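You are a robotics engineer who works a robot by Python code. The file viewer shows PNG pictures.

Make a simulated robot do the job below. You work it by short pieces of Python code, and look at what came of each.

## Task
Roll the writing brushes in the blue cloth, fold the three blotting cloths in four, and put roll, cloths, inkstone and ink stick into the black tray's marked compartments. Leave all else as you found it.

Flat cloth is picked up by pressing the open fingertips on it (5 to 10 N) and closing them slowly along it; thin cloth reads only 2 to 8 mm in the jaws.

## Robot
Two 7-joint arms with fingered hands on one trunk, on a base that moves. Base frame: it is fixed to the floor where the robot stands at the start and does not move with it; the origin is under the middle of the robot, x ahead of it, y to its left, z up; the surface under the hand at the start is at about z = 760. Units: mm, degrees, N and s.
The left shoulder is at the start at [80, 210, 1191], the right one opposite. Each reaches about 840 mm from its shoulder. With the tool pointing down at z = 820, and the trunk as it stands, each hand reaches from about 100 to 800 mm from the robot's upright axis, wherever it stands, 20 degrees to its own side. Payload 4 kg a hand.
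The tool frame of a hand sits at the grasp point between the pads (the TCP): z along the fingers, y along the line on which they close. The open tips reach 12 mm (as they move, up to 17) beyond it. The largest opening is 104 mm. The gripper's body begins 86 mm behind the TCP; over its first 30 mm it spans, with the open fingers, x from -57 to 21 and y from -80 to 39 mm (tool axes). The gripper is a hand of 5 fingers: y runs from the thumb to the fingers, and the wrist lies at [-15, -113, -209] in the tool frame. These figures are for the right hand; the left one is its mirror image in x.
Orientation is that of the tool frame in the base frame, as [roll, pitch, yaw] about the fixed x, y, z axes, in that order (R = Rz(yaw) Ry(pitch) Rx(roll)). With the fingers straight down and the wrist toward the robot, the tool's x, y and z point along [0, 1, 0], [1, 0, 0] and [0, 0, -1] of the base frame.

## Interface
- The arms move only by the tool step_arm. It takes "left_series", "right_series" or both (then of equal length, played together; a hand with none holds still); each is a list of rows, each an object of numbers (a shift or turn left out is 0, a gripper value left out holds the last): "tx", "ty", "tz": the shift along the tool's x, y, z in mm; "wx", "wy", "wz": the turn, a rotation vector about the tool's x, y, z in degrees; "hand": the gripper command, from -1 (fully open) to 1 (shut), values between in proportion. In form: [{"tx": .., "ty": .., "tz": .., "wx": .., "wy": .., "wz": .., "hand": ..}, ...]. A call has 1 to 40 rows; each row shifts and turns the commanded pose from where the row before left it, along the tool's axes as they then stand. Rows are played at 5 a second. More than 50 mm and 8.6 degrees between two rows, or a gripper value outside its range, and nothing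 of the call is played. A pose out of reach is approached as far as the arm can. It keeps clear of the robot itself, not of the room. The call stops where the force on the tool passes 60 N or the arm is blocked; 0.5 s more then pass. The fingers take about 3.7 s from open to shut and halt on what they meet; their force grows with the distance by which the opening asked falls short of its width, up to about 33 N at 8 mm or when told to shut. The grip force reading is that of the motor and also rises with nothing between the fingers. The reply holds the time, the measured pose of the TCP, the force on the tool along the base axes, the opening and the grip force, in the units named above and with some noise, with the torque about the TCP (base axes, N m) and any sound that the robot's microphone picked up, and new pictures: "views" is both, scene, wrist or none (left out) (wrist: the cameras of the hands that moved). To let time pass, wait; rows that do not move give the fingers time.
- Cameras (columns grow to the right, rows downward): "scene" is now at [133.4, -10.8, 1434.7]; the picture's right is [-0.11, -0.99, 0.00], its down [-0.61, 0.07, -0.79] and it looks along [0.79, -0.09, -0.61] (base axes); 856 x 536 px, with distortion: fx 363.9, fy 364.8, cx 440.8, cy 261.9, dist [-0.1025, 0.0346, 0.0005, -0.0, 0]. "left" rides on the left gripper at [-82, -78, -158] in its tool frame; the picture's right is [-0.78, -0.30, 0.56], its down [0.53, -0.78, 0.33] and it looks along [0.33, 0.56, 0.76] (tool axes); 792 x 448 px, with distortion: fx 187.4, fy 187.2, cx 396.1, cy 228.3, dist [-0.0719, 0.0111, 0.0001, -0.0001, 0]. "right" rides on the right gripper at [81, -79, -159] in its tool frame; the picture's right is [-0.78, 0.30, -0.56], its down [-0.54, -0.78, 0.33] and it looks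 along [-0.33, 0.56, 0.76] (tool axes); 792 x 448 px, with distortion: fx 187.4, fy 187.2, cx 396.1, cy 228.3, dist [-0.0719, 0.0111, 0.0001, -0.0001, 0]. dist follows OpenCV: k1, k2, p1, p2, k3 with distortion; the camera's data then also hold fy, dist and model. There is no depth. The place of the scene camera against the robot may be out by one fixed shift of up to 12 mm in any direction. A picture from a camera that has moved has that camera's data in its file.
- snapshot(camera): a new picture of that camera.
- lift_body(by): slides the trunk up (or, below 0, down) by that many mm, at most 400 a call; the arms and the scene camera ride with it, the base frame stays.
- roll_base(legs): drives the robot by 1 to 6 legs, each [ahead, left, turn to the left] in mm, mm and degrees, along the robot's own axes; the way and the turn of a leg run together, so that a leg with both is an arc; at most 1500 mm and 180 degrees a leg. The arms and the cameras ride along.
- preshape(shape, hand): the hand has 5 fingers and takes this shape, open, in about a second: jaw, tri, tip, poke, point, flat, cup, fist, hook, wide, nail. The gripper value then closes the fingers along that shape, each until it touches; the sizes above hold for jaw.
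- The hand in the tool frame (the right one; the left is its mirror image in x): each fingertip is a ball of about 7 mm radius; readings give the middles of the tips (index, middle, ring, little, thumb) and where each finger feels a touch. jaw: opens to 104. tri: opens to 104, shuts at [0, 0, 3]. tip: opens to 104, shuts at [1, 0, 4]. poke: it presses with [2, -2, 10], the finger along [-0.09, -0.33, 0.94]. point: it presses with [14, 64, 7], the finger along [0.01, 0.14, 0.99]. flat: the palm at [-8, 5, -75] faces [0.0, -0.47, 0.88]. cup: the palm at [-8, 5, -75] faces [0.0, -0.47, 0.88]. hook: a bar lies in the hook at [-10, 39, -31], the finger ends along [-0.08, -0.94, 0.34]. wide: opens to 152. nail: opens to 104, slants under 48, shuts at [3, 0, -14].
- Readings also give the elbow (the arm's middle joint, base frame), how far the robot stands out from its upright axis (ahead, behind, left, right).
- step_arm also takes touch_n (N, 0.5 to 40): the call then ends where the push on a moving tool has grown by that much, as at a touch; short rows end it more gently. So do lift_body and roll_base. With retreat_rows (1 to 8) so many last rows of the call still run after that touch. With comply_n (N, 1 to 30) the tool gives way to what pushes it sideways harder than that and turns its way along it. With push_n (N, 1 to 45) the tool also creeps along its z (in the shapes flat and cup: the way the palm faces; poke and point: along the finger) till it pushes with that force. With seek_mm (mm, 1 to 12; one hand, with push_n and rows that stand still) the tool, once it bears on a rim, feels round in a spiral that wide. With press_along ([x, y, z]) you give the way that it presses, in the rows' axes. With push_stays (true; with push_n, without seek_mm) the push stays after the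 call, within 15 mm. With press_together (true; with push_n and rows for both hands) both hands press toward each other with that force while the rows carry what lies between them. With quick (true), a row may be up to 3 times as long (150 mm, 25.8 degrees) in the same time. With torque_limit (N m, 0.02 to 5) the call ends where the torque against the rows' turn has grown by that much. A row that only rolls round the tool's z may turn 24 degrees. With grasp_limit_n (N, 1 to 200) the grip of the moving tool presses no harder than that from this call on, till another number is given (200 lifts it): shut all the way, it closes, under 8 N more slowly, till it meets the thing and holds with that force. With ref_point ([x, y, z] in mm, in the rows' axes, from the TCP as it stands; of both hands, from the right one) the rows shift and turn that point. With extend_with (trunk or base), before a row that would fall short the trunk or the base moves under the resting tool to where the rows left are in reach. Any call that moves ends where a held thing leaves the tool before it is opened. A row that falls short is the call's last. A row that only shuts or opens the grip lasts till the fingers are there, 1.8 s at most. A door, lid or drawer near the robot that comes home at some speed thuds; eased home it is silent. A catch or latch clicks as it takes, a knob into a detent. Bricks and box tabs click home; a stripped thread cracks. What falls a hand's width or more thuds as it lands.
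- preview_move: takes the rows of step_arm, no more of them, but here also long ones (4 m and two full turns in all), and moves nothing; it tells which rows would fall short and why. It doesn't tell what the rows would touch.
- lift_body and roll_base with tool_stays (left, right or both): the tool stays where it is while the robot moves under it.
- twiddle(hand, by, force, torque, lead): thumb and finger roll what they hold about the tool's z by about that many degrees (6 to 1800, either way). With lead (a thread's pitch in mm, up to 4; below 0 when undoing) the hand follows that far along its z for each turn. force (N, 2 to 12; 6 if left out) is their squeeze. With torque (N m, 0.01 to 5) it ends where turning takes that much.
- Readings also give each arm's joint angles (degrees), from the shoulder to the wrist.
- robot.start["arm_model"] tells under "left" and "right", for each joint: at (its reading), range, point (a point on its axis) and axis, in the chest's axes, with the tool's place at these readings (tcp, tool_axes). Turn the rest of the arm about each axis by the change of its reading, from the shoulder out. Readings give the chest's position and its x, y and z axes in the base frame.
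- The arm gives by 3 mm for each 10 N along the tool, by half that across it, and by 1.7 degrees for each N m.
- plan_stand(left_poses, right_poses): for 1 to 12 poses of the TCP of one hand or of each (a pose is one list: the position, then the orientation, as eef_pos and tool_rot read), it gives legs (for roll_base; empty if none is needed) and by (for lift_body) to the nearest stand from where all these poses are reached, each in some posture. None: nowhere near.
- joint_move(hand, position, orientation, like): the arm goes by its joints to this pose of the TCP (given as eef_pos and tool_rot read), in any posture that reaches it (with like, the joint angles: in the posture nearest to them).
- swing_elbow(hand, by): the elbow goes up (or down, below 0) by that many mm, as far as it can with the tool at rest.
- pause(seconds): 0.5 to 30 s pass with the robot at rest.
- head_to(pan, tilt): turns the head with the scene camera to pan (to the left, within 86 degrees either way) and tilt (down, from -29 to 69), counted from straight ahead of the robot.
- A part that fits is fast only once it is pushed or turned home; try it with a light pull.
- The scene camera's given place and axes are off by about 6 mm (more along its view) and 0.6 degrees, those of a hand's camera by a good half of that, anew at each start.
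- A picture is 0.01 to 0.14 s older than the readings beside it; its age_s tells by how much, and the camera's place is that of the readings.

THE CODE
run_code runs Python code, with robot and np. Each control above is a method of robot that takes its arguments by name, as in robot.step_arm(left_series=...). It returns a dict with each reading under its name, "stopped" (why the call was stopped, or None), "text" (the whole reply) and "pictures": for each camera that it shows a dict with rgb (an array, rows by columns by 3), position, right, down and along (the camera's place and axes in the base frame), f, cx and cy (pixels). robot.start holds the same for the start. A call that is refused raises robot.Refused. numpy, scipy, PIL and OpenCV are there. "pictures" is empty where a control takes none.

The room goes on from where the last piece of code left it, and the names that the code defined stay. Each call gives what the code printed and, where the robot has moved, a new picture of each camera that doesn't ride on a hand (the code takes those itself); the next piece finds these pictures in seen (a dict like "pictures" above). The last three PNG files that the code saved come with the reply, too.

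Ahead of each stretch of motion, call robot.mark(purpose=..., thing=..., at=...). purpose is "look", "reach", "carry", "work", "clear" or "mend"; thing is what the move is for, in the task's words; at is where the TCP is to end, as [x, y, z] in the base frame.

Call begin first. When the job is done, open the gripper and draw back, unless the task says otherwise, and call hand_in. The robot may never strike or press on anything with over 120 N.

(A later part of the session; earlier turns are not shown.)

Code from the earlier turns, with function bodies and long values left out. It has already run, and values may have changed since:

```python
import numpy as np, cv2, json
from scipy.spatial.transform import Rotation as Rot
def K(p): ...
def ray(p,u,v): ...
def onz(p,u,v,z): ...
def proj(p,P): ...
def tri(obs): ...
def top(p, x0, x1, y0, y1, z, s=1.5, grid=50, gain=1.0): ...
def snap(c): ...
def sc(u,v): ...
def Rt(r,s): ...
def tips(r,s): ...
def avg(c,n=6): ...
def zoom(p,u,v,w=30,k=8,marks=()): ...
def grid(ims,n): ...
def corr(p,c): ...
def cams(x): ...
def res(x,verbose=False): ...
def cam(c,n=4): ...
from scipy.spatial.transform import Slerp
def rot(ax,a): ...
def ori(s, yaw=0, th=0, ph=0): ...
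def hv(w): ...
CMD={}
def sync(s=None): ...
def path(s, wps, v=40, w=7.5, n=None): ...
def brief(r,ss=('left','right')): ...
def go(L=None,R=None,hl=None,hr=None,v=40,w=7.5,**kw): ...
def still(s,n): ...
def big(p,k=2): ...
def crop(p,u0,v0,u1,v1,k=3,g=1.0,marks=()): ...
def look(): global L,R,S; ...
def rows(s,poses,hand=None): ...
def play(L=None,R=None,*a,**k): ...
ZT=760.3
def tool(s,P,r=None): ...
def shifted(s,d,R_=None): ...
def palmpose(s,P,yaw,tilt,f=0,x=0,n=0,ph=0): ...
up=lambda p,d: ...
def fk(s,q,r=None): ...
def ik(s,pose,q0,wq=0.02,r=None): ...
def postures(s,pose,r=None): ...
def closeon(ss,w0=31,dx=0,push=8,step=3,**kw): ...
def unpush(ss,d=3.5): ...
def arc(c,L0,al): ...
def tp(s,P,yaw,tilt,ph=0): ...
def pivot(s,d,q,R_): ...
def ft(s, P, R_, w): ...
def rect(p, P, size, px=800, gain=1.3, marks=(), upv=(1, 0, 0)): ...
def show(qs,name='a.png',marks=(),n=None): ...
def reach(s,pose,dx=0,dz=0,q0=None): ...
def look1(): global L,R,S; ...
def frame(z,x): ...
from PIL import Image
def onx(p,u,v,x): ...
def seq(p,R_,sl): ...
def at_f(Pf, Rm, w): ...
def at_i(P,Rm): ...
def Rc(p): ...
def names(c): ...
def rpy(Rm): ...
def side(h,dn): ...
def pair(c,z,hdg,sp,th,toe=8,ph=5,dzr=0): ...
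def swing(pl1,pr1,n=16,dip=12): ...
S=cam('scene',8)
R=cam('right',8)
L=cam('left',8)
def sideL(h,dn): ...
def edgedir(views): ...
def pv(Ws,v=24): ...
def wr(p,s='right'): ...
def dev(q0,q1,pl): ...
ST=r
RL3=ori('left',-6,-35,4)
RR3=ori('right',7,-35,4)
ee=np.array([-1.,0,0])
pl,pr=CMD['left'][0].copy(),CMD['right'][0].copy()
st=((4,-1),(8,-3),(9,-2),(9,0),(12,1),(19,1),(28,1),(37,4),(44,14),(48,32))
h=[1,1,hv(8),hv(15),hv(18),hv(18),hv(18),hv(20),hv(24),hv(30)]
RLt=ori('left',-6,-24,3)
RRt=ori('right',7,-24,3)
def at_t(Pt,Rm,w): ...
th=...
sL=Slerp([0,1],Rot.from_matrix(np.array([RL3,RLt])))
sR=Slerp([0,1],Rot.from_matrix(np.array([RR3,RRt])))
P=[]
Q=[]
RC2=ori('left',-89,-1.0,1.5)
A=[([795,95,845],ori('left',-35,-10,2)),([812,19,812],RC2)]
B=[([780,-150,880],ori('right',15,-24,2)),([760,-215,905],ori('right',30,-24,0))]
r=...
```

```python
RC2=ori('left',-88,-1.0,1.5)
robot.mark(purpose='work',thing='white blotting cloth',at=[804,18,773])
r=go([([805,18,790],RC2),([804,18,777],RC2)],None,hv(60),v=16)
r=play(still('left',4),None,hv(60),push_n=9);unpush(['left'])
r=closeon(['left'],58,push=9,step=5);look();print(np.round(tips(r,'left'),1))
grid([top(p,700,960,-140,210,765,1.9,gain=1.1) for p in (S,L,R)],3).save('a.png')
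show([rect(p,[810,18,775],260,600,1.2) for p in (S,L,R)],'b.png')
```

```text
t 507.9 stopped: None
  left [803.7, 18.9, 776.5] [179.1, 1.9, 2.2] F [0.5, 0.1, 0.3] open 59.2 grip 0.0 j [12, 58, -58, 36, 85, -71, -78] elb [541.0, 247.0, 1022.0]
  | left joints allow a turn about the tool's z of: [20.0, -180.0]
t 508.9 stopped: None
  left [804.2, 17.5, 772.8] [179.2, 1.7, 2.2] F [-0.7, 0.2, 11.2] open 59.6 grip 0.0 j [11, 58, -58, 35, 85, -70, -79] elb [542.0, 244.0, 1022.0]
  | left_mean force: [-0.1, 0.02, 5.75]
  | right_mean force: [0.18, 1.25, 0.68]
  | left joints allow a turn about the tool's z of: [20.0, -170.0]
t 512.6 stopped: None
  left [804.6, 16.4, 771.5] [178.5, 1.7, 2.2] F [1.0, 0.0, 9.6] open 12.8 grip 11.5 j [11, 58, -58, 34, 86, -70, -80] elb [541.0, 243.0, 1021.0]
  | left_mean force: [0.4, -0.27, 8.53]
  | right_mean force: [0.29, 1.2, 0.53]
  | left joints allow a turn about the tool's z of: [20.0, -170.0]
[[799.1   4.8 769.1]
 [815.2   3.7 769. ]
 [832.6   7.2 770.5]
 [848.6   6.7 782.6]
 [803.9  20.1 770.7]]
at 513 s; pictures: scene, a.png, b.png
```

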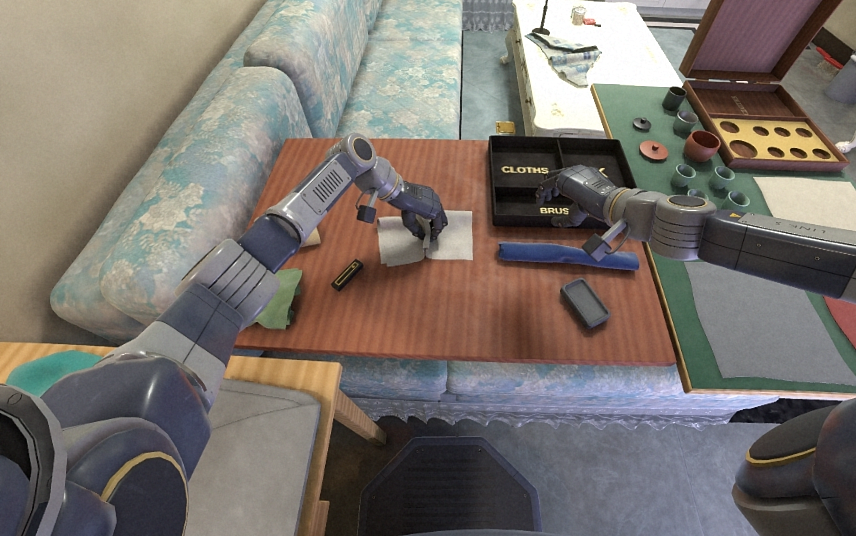

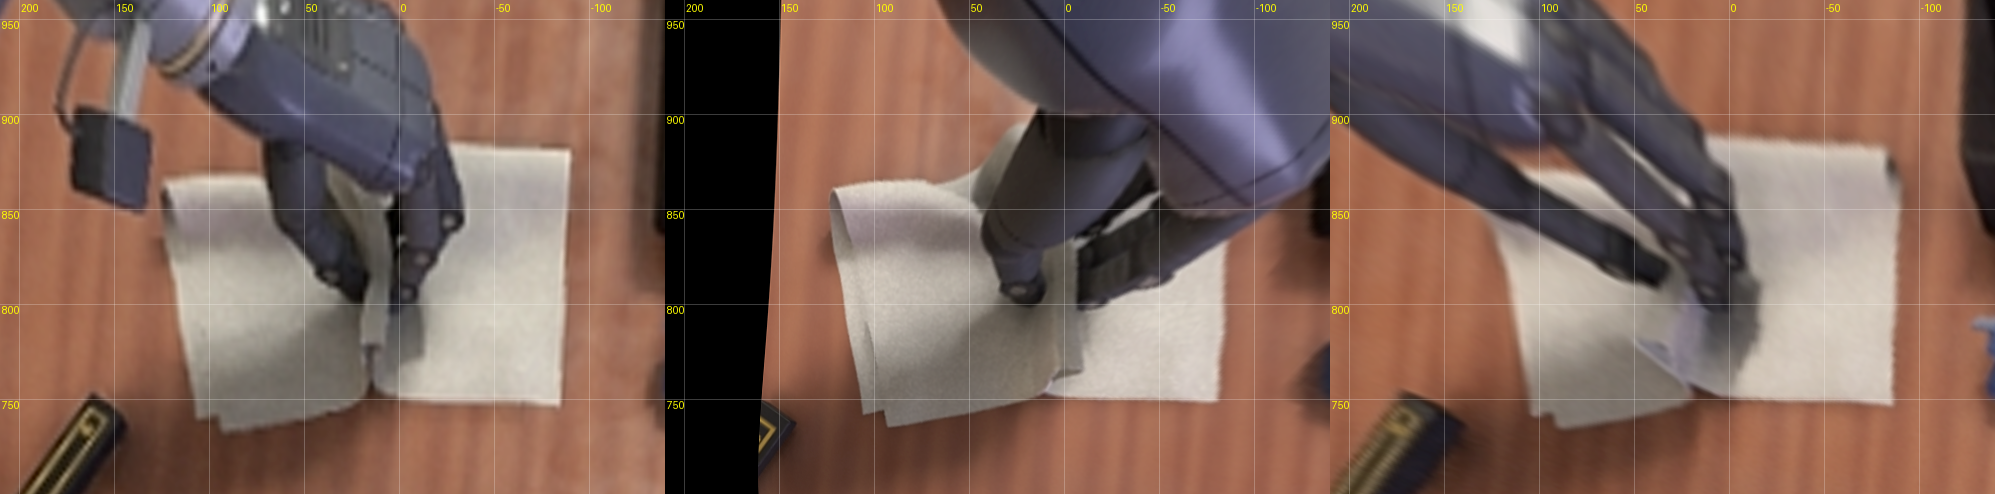

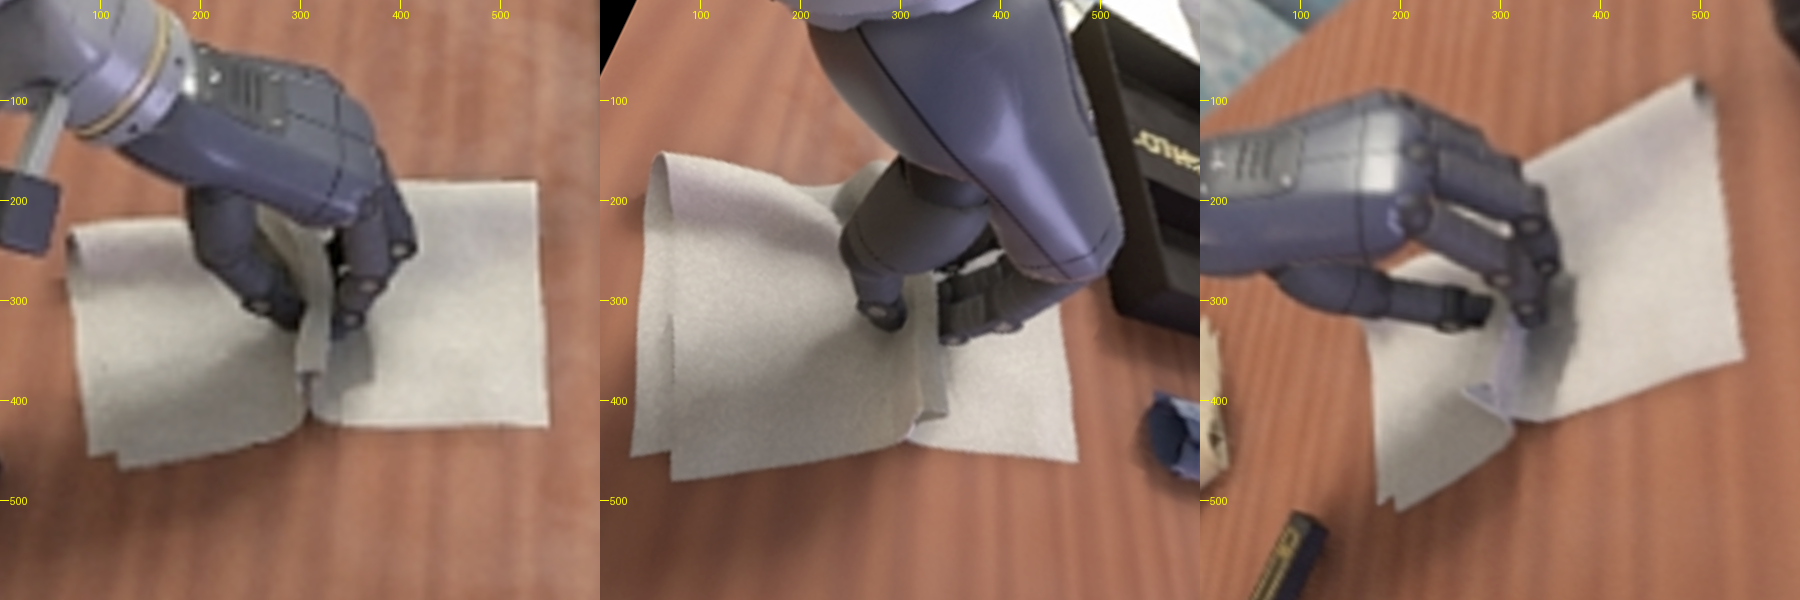

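```python
sync('left');p0=CMD['left'][0].copy()
robot.mark(purpose='work',thing='white blotting cloth',at=[765,45,784])
r=play([(p0+[0,0,z],RC2) for z in (5,15,30,48,68,88,108,124,134)],None,1);sync('left');look1()
qa=[rect(p,[810,18,860],260,600,1.2,upv=(0,0,1)) for p in (S,L,R)]
A=[([870,35,915],ori('left',-45,-10,3)),([935,45,903],ori('left',-10,-22,5))]
r=go(A,None,1,v=30);look1()
qb=[rect(p,[935,45,850],260,600,1.2,upv=(0,0,1)) for p in (S,L,R)];show(qa+qb,n=3)
```

```text
t 515.0 stopped: None
  left [803.2, 16.9, 900.3] [179.5, 1.7, 1.7] F [1.3, 0.2, 0.4] open 10.4 grip 11.6 j [16, 66, -57, 51, 85, -81, -63] elb [556.0, 272.0, 1060.0]
  | left joints allow a turn about the tool's z of: [40.0, -190.0]
t 518.7 stopped: None
  left [935.6, 45.5, 903.3] [157.5, 4.6, 78.4] F [2.7, 0.8, 0.0] open 10.4 grip 12.0 j [18, 50, -53, 66, 19, -42, 28] elb [507.0, 265.0, 988.9]
  | left joints allow a turn about the tool's z of: [80.0, -100.0]
at 519 s; pictures: scene, a.png
```

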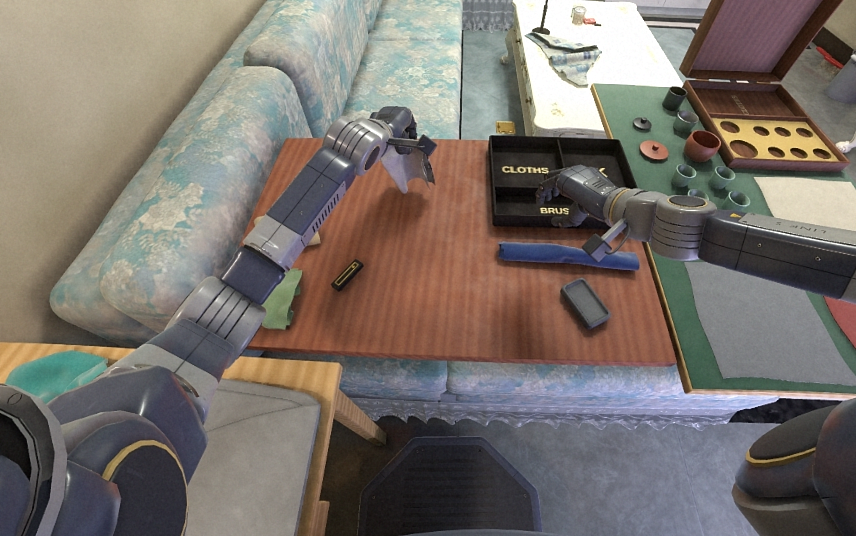

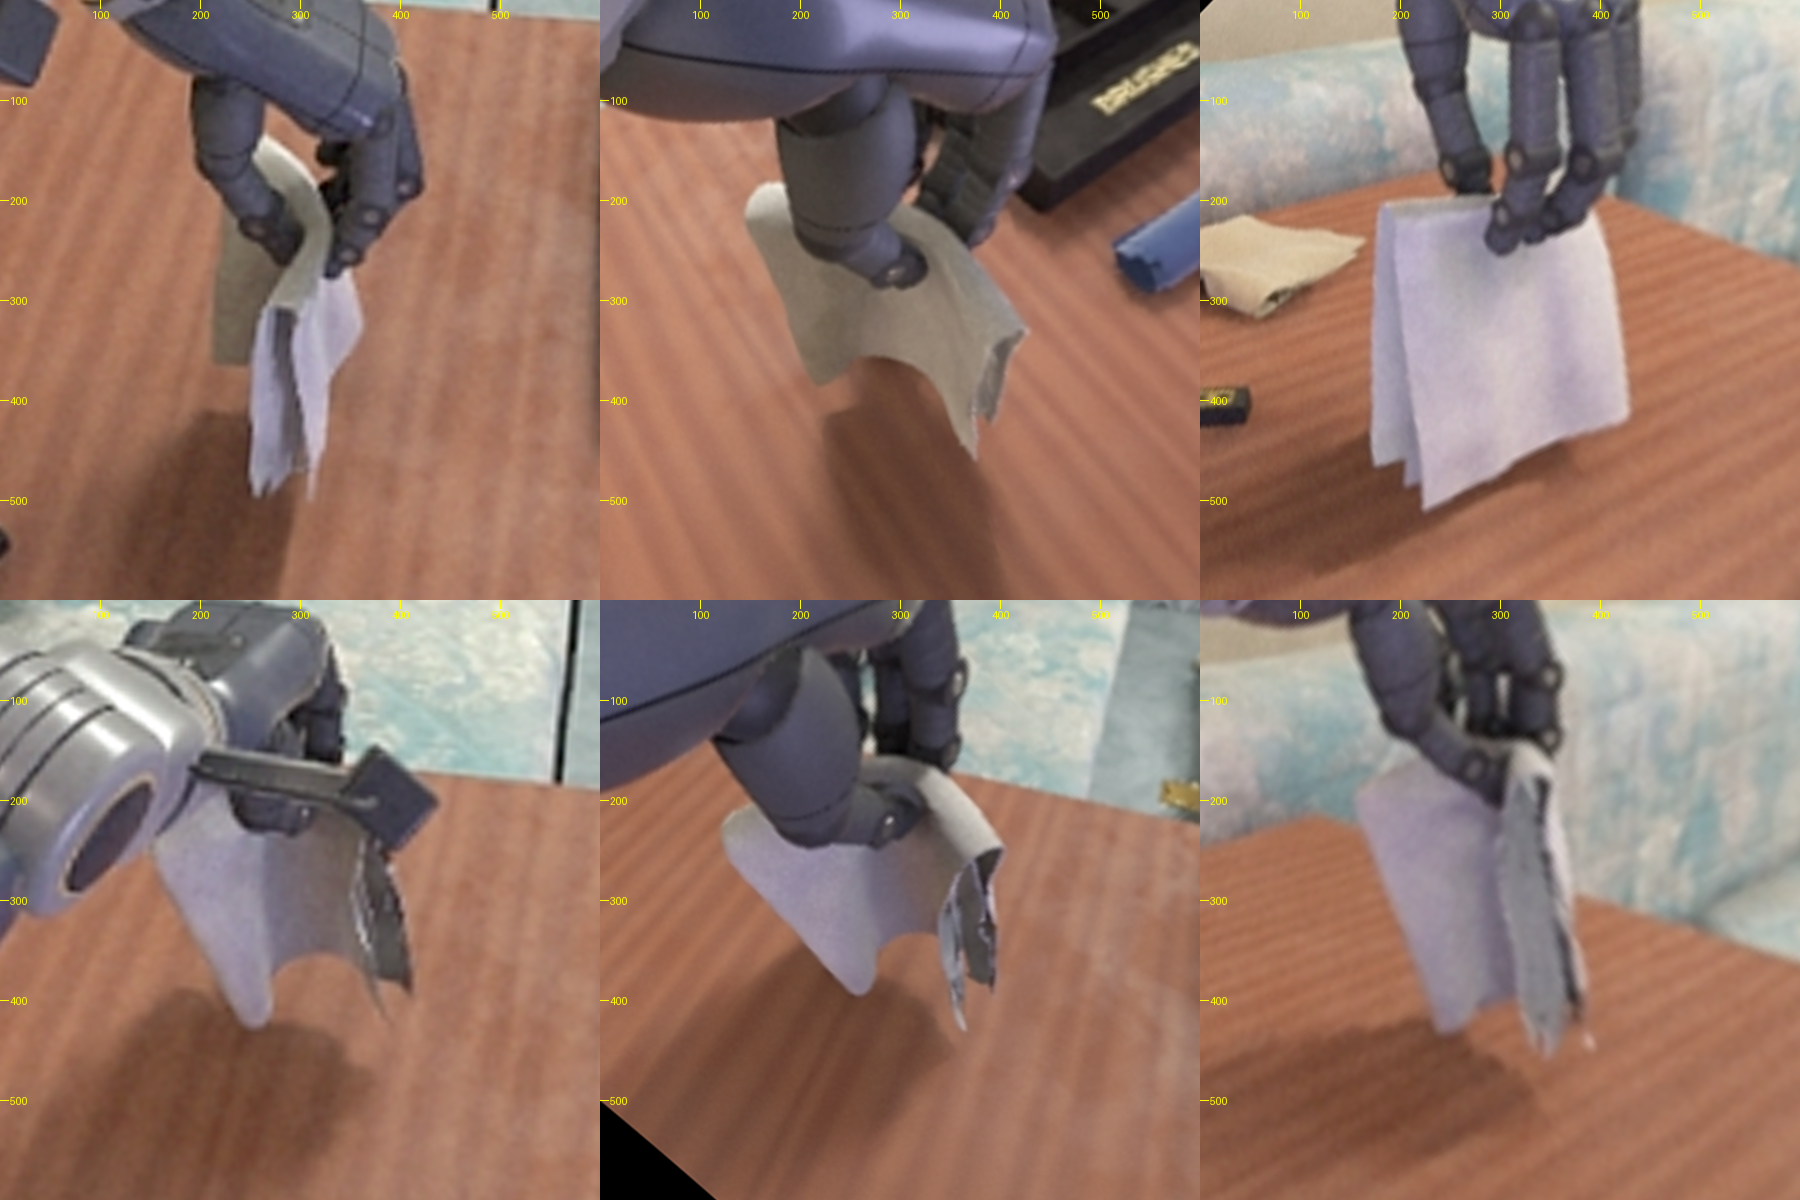

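```python
B=[([895,45,878],ori('left',-6,-42,4)),([830,45,830],ori('left',-4,-44,3)),([768,45,786],ori('left',-4,-36,2))]
r=go(B,None,1,v=20);look()
show([rect(p,[820,45,775],240,600,1.2,upv=(0,0,1)) for p in (S,L,R)],'b.png',n=3)
grid([top(p,700,960,-80,170,766,2.4,gain=1.1) for p in (S,L,R)],3).save('a.png')
```

```text
t 522.9 stopped: None
  left [768.4, 44.6, 785.9] [144.0, 1.5, 85.0] F [3.0, -0.9, 0.3] open 10.4 grip 11.5 j [12, -2, -32, 87, -49, -19, 52] elb [271.0, 184.0, 892.0]
  | left joints allow a turn about the tool's z of: [0.0, -280.0]
at 523 s; pictures: scene, b.png, a.png
```

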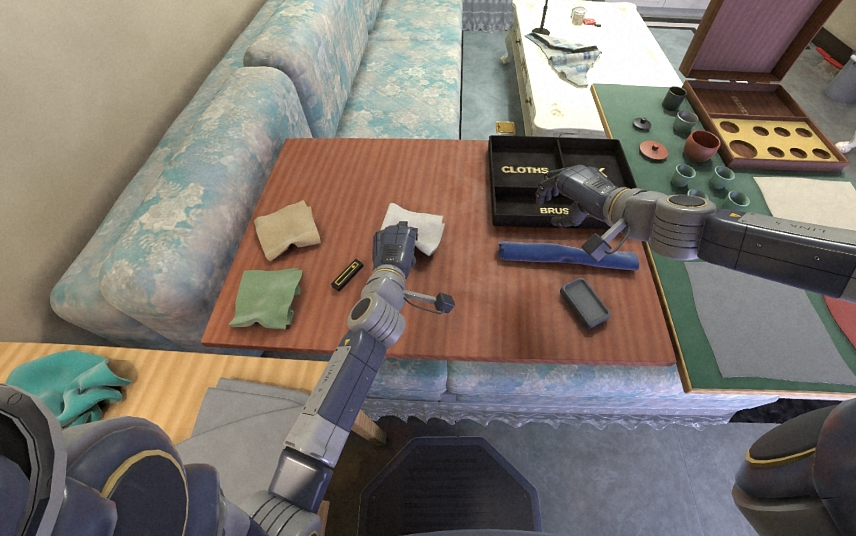

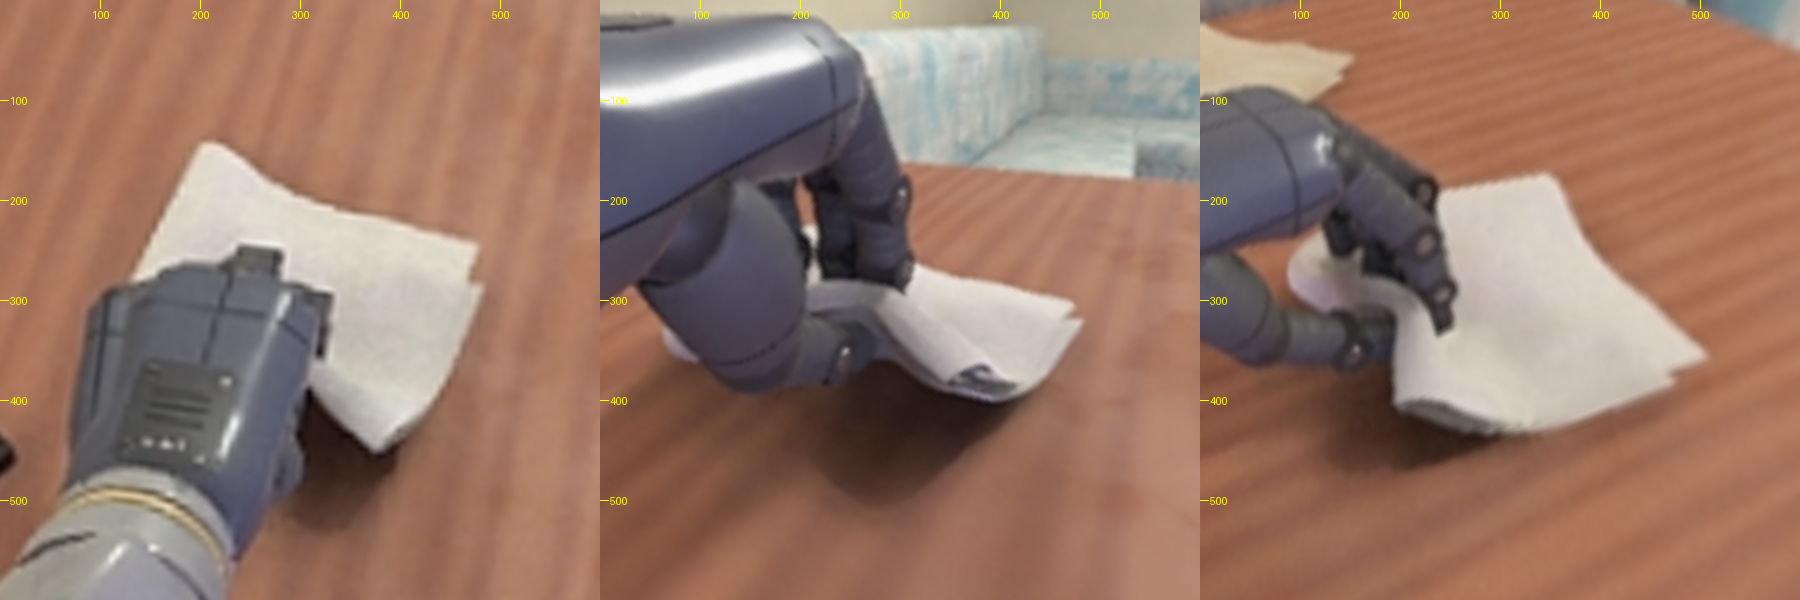

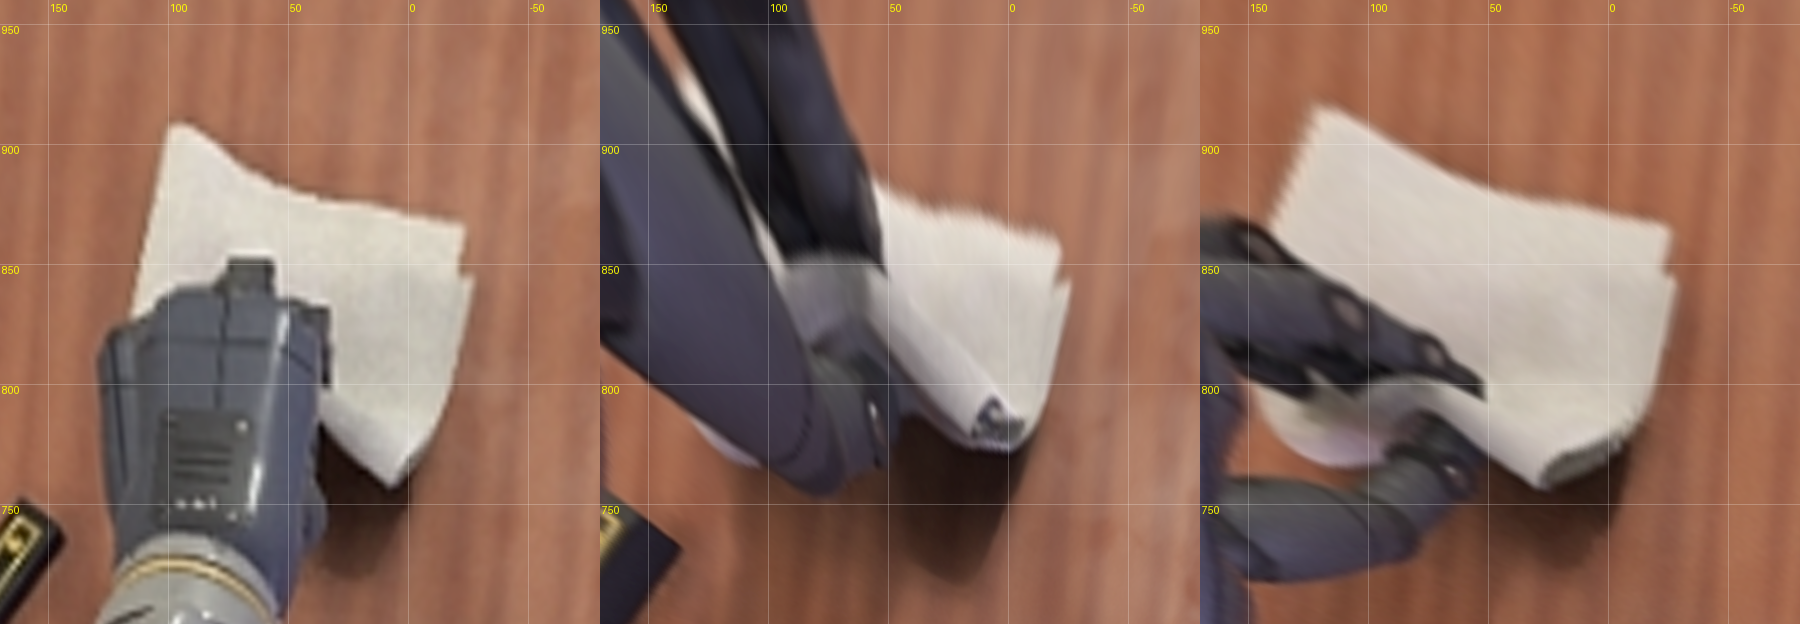

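```python
look()
Image.fromarray(S['rgb']).resize((1284,804)).save('a.png')
top(S,550,1150,-500,450,770,1.3).save('b.png')
grid([Image.fromarray(L['rgb']),Image.fromarray(R['rgb'])],1).save('c.png')
brief(ST)
```

```text
t 522.9 stopped: None
  left [768.4, 44.6, 785.9] [144.0, 1.5, 85.0] F [3.0, -0.9, 0.3] open 10.4 grip 11.5 j [12, -2, -32, 87, -49, -19, 52] elb [271.0, 184.0, 892.0]
  right [760.0, -214.9, 905.1] [156.0, -0.3, 120.1] F [0.3, 1.0, 0.4] open 30.8 grip 0.0 j [64, 86, -118, 103, 5, -11, 80] elb [416.0, -519.0, 1181.0]
  | left joints allow a turn about the tool's z of: [0.0, -280.0]
at 523 s; pictures: a.png, b.png, c.png
```

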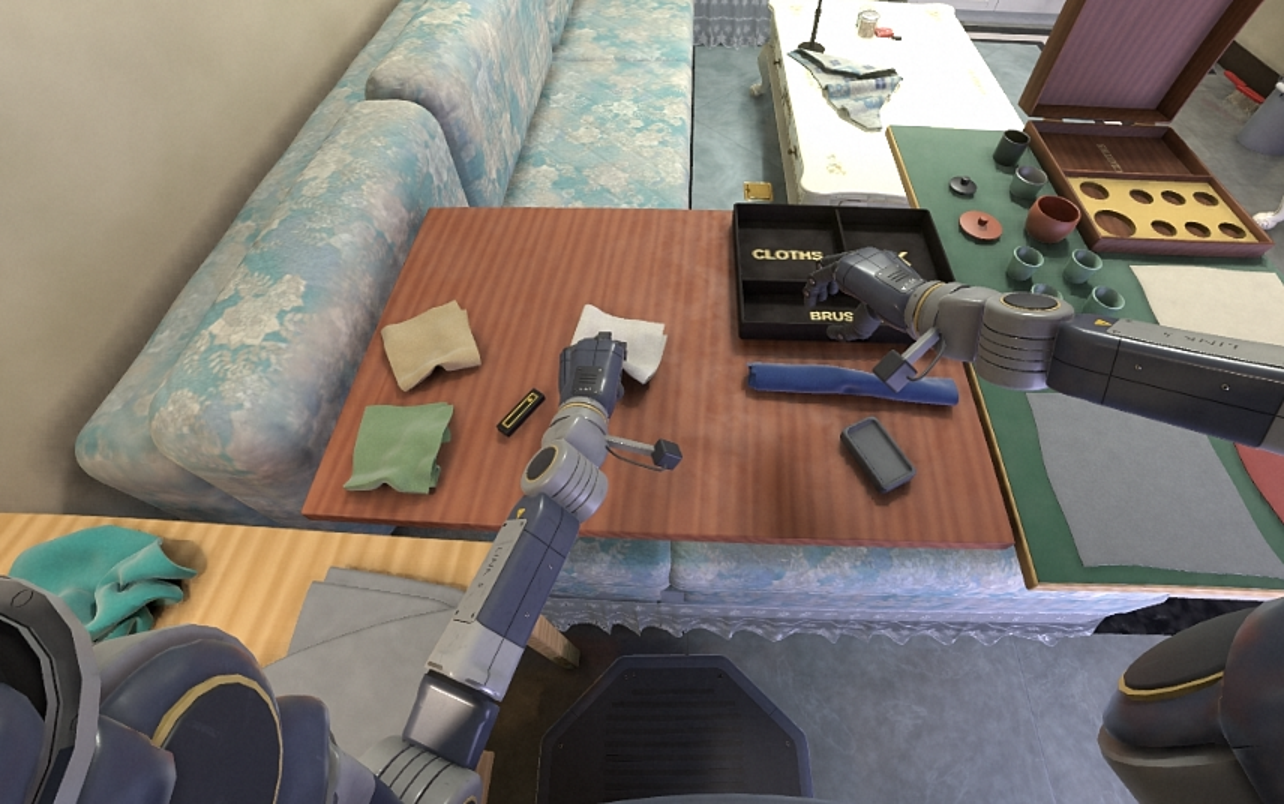

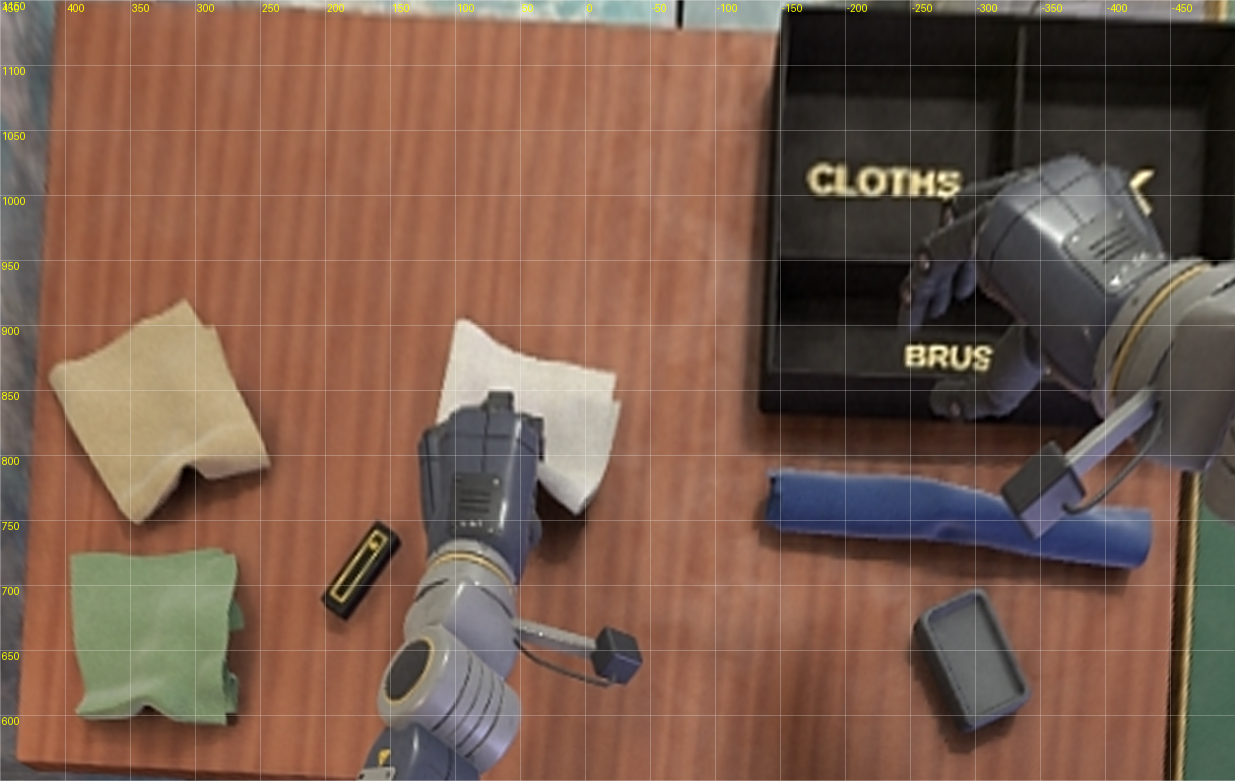

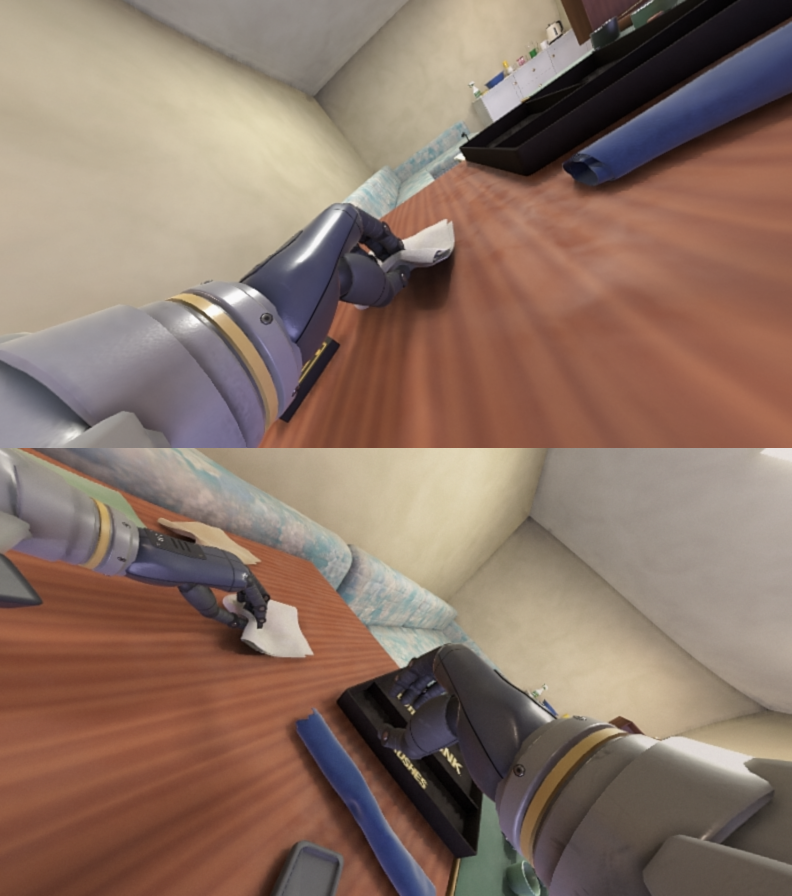

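```python
q1=rect(S,(752,-290,770),360,800,1.5);q2=rect(R,(752,-290,770),360,800,1.5);q3=rect(L,(765,-200,770),200,800,1.5,upv=(0,0,1))
show([q1,q2],'a.png');show([q3],'b.png')
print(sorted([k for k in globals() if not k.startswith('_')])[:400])
```

```text
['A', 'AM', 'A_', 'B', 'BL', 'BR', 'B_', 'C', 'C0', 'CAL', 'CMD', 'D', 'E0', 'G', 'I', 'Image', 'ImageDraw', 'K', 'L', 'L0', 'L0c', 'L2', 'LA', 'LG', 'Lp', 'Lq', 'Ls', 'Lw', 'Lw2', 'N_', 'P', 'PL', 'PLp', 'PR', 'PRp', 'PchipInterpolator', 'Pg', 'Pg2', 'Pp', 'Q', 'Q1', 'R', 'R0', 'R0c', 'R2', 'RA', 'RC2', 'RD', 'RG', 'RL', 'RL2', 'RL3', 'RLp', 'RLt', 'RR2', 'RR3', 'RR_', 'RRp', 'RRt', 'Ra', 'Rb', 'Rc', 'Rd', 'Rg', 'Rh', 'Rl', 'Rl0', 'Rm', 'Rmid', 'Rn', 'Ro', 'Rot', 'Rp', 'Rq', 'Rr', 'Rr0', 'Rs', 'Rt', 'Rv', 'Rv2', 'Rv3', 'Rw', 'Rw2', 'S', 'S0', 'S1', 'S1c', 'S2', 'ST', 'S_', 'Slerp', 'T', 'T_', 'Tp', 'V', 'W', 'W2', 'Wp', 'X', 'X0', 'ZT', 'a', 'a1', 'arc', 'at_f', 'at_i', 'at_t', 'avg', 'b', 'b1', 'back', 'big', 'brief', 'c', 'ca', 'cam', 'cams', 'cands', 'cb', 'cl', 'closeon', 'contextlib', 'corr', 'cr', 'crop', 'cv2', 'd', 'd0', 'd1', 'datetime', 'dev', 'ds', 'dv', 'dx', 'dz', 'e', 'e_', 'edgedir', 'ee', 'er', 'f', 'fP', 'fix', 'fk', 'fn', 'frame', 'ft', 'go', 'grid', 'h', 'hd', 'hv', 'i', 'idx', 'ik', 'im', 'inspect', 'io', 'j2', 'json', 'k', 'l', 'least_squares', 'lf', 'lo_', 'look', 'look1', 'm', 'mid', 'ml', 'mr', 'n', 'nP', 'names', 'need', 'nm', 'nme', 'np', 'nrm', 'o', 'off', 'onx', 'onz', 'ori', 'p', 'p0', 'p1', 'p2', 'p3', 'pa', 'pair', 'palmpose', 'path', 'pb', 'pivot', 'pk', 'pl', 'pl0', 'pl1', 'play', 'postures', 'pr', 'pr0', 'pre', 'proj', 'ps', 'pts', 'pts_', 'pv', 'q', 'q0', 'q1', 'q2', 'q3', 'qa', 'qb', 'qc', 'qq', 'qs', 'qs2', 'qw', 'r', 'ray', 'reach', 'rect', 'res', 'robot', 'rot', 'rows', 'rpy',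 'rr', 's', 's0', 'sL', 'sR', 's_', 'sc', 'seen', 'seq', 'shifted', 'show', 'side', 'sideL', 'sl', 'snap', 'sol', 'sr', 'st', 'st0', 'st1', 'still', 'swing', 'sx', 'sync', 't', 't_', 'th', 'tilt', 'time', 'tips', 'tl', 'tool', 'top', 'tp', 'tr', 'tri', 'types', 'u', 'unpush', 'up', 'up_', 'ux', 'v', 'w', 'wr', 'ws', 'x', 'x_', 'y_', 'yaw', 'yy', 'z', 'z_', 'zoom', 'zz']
at 523 s; pictures: a.png, b.png
```

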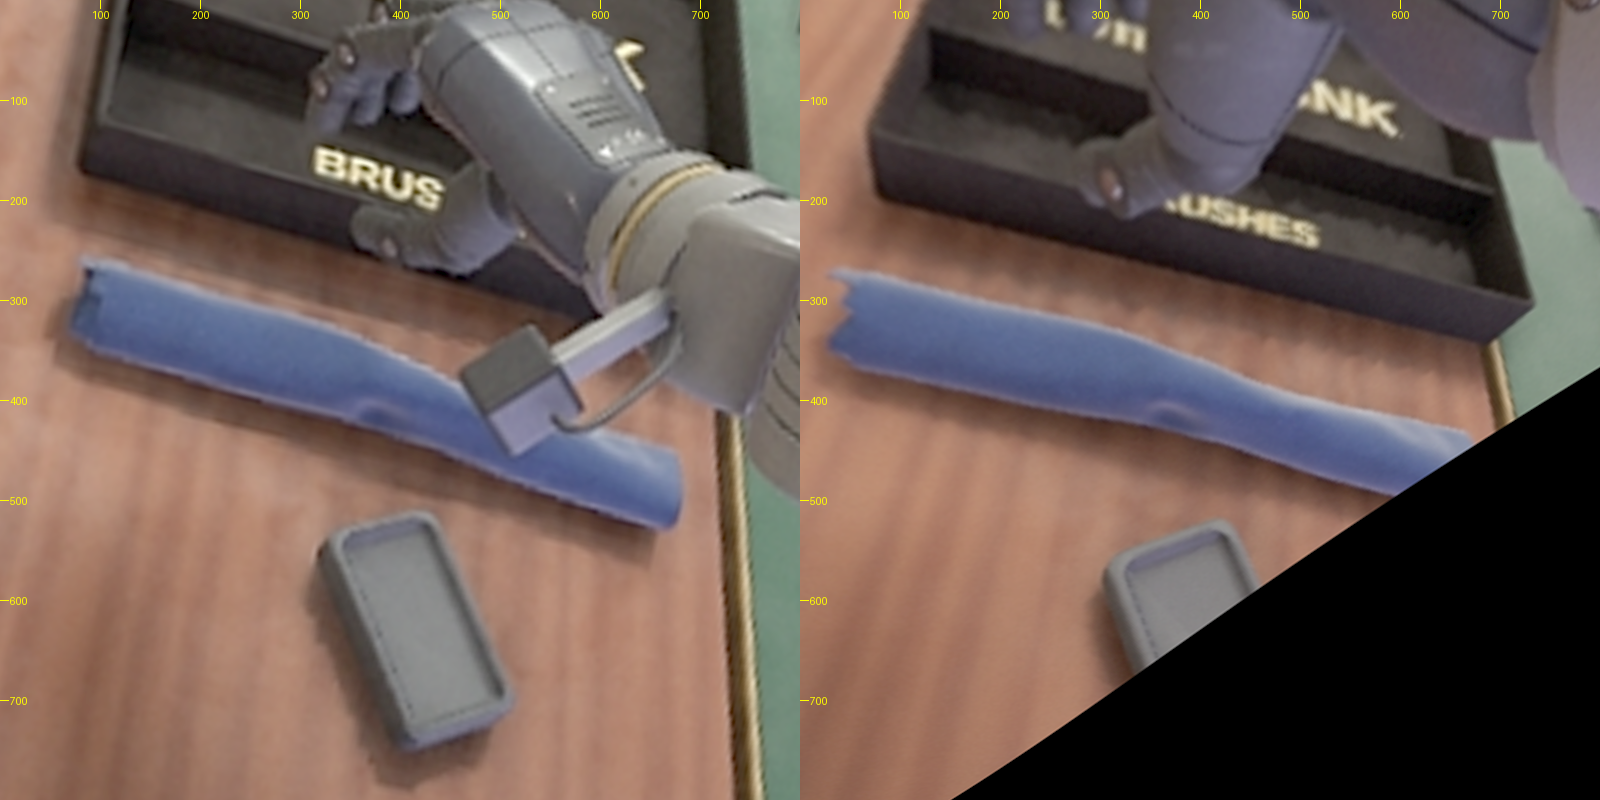

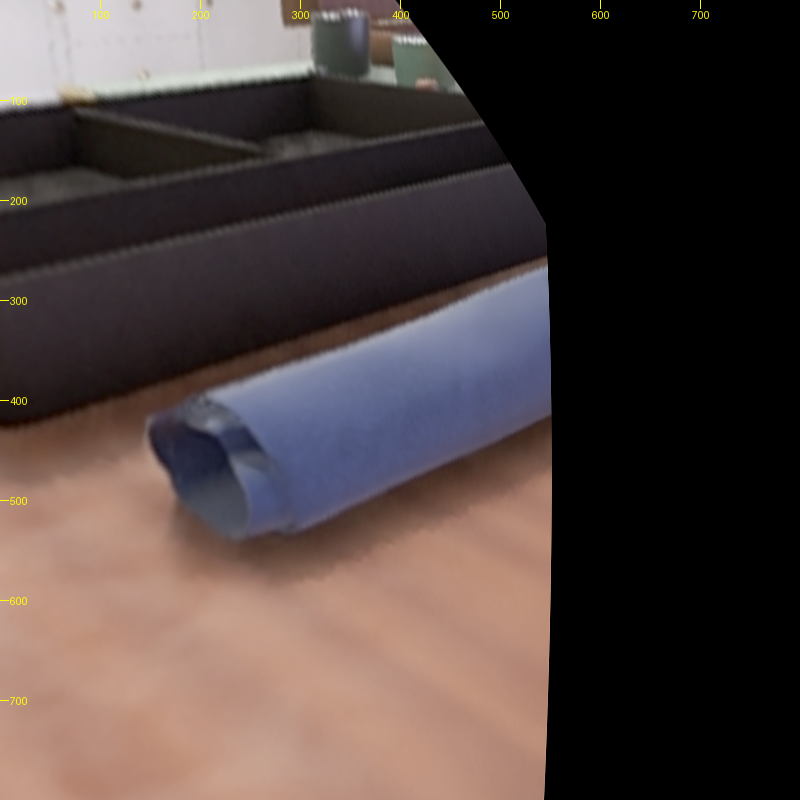

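```python
ims=[top(S,680,960,-500,-100,800,3,grid=20,gain=2.0),top(R,680,960,-500,-100,800,3,grid=20,gain=2.0)]
grid(ims,1).save('a.png')
ims=[top(S,660,840,-460,-120,772,3.5,grid=20,gain=1.3),top(R,660,840,-460,-120,772,3.5,grid=20,gain=1.3)]
grid(ims,1).save('b.png')
print(R['position'],L['position'],S['position'])
print(robot.start['arm_model']['right'])
```

```text
[ 601.02048581 -213.55098675 1020.49992565] [605.66304027 -21.37429635 874.96745329] [ 329.31455996  -20.74334889 1397.98496388]
{'at': [-1.21, 26.38, 6.65, 109.28, 0.52, -98.59, -5.48], 'range': [[-107.0, 107.0], [-66.0, 124.0], [-147.0, 147.0], [2.0, 147.0], [-164.0, 164.0], [-115.0, 115.0], [-172.0, 172.0]], 'point': [[77.1, -210.6, 70.2], [77.3, -210.5, 0.2], [117.4, -209.6, -80.4], [193.3, -205.7, -277.1], [245.6, -214.3, -194.6], [387.1, -233.7, -49.0], [429.4, -233.6, -104.8]], 'axis': [[0.0023, 0.0004, -1.0], [0.0211, -0.9998, -0.0004], [0.4462, 0.0098, -0.8949], [-0.0825, -0.9952, -0.052], [0.6938, -0.0949, 0.7139], [-0.076, -0.9954, -0.0584], [0.6045, 0.0006, -0.7966]], 'slides': [False, False, False, False, False, False, False], 'tcp': [501.3, -218.5, -257.8], 'tool_axes': [[-0.0001, 1.0, 0.0007], [1.0, 0.0001, 0.0034], [0.0034, 0.0007, -1.0]]}
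at 523 s; pictures: a.png, b.png
```

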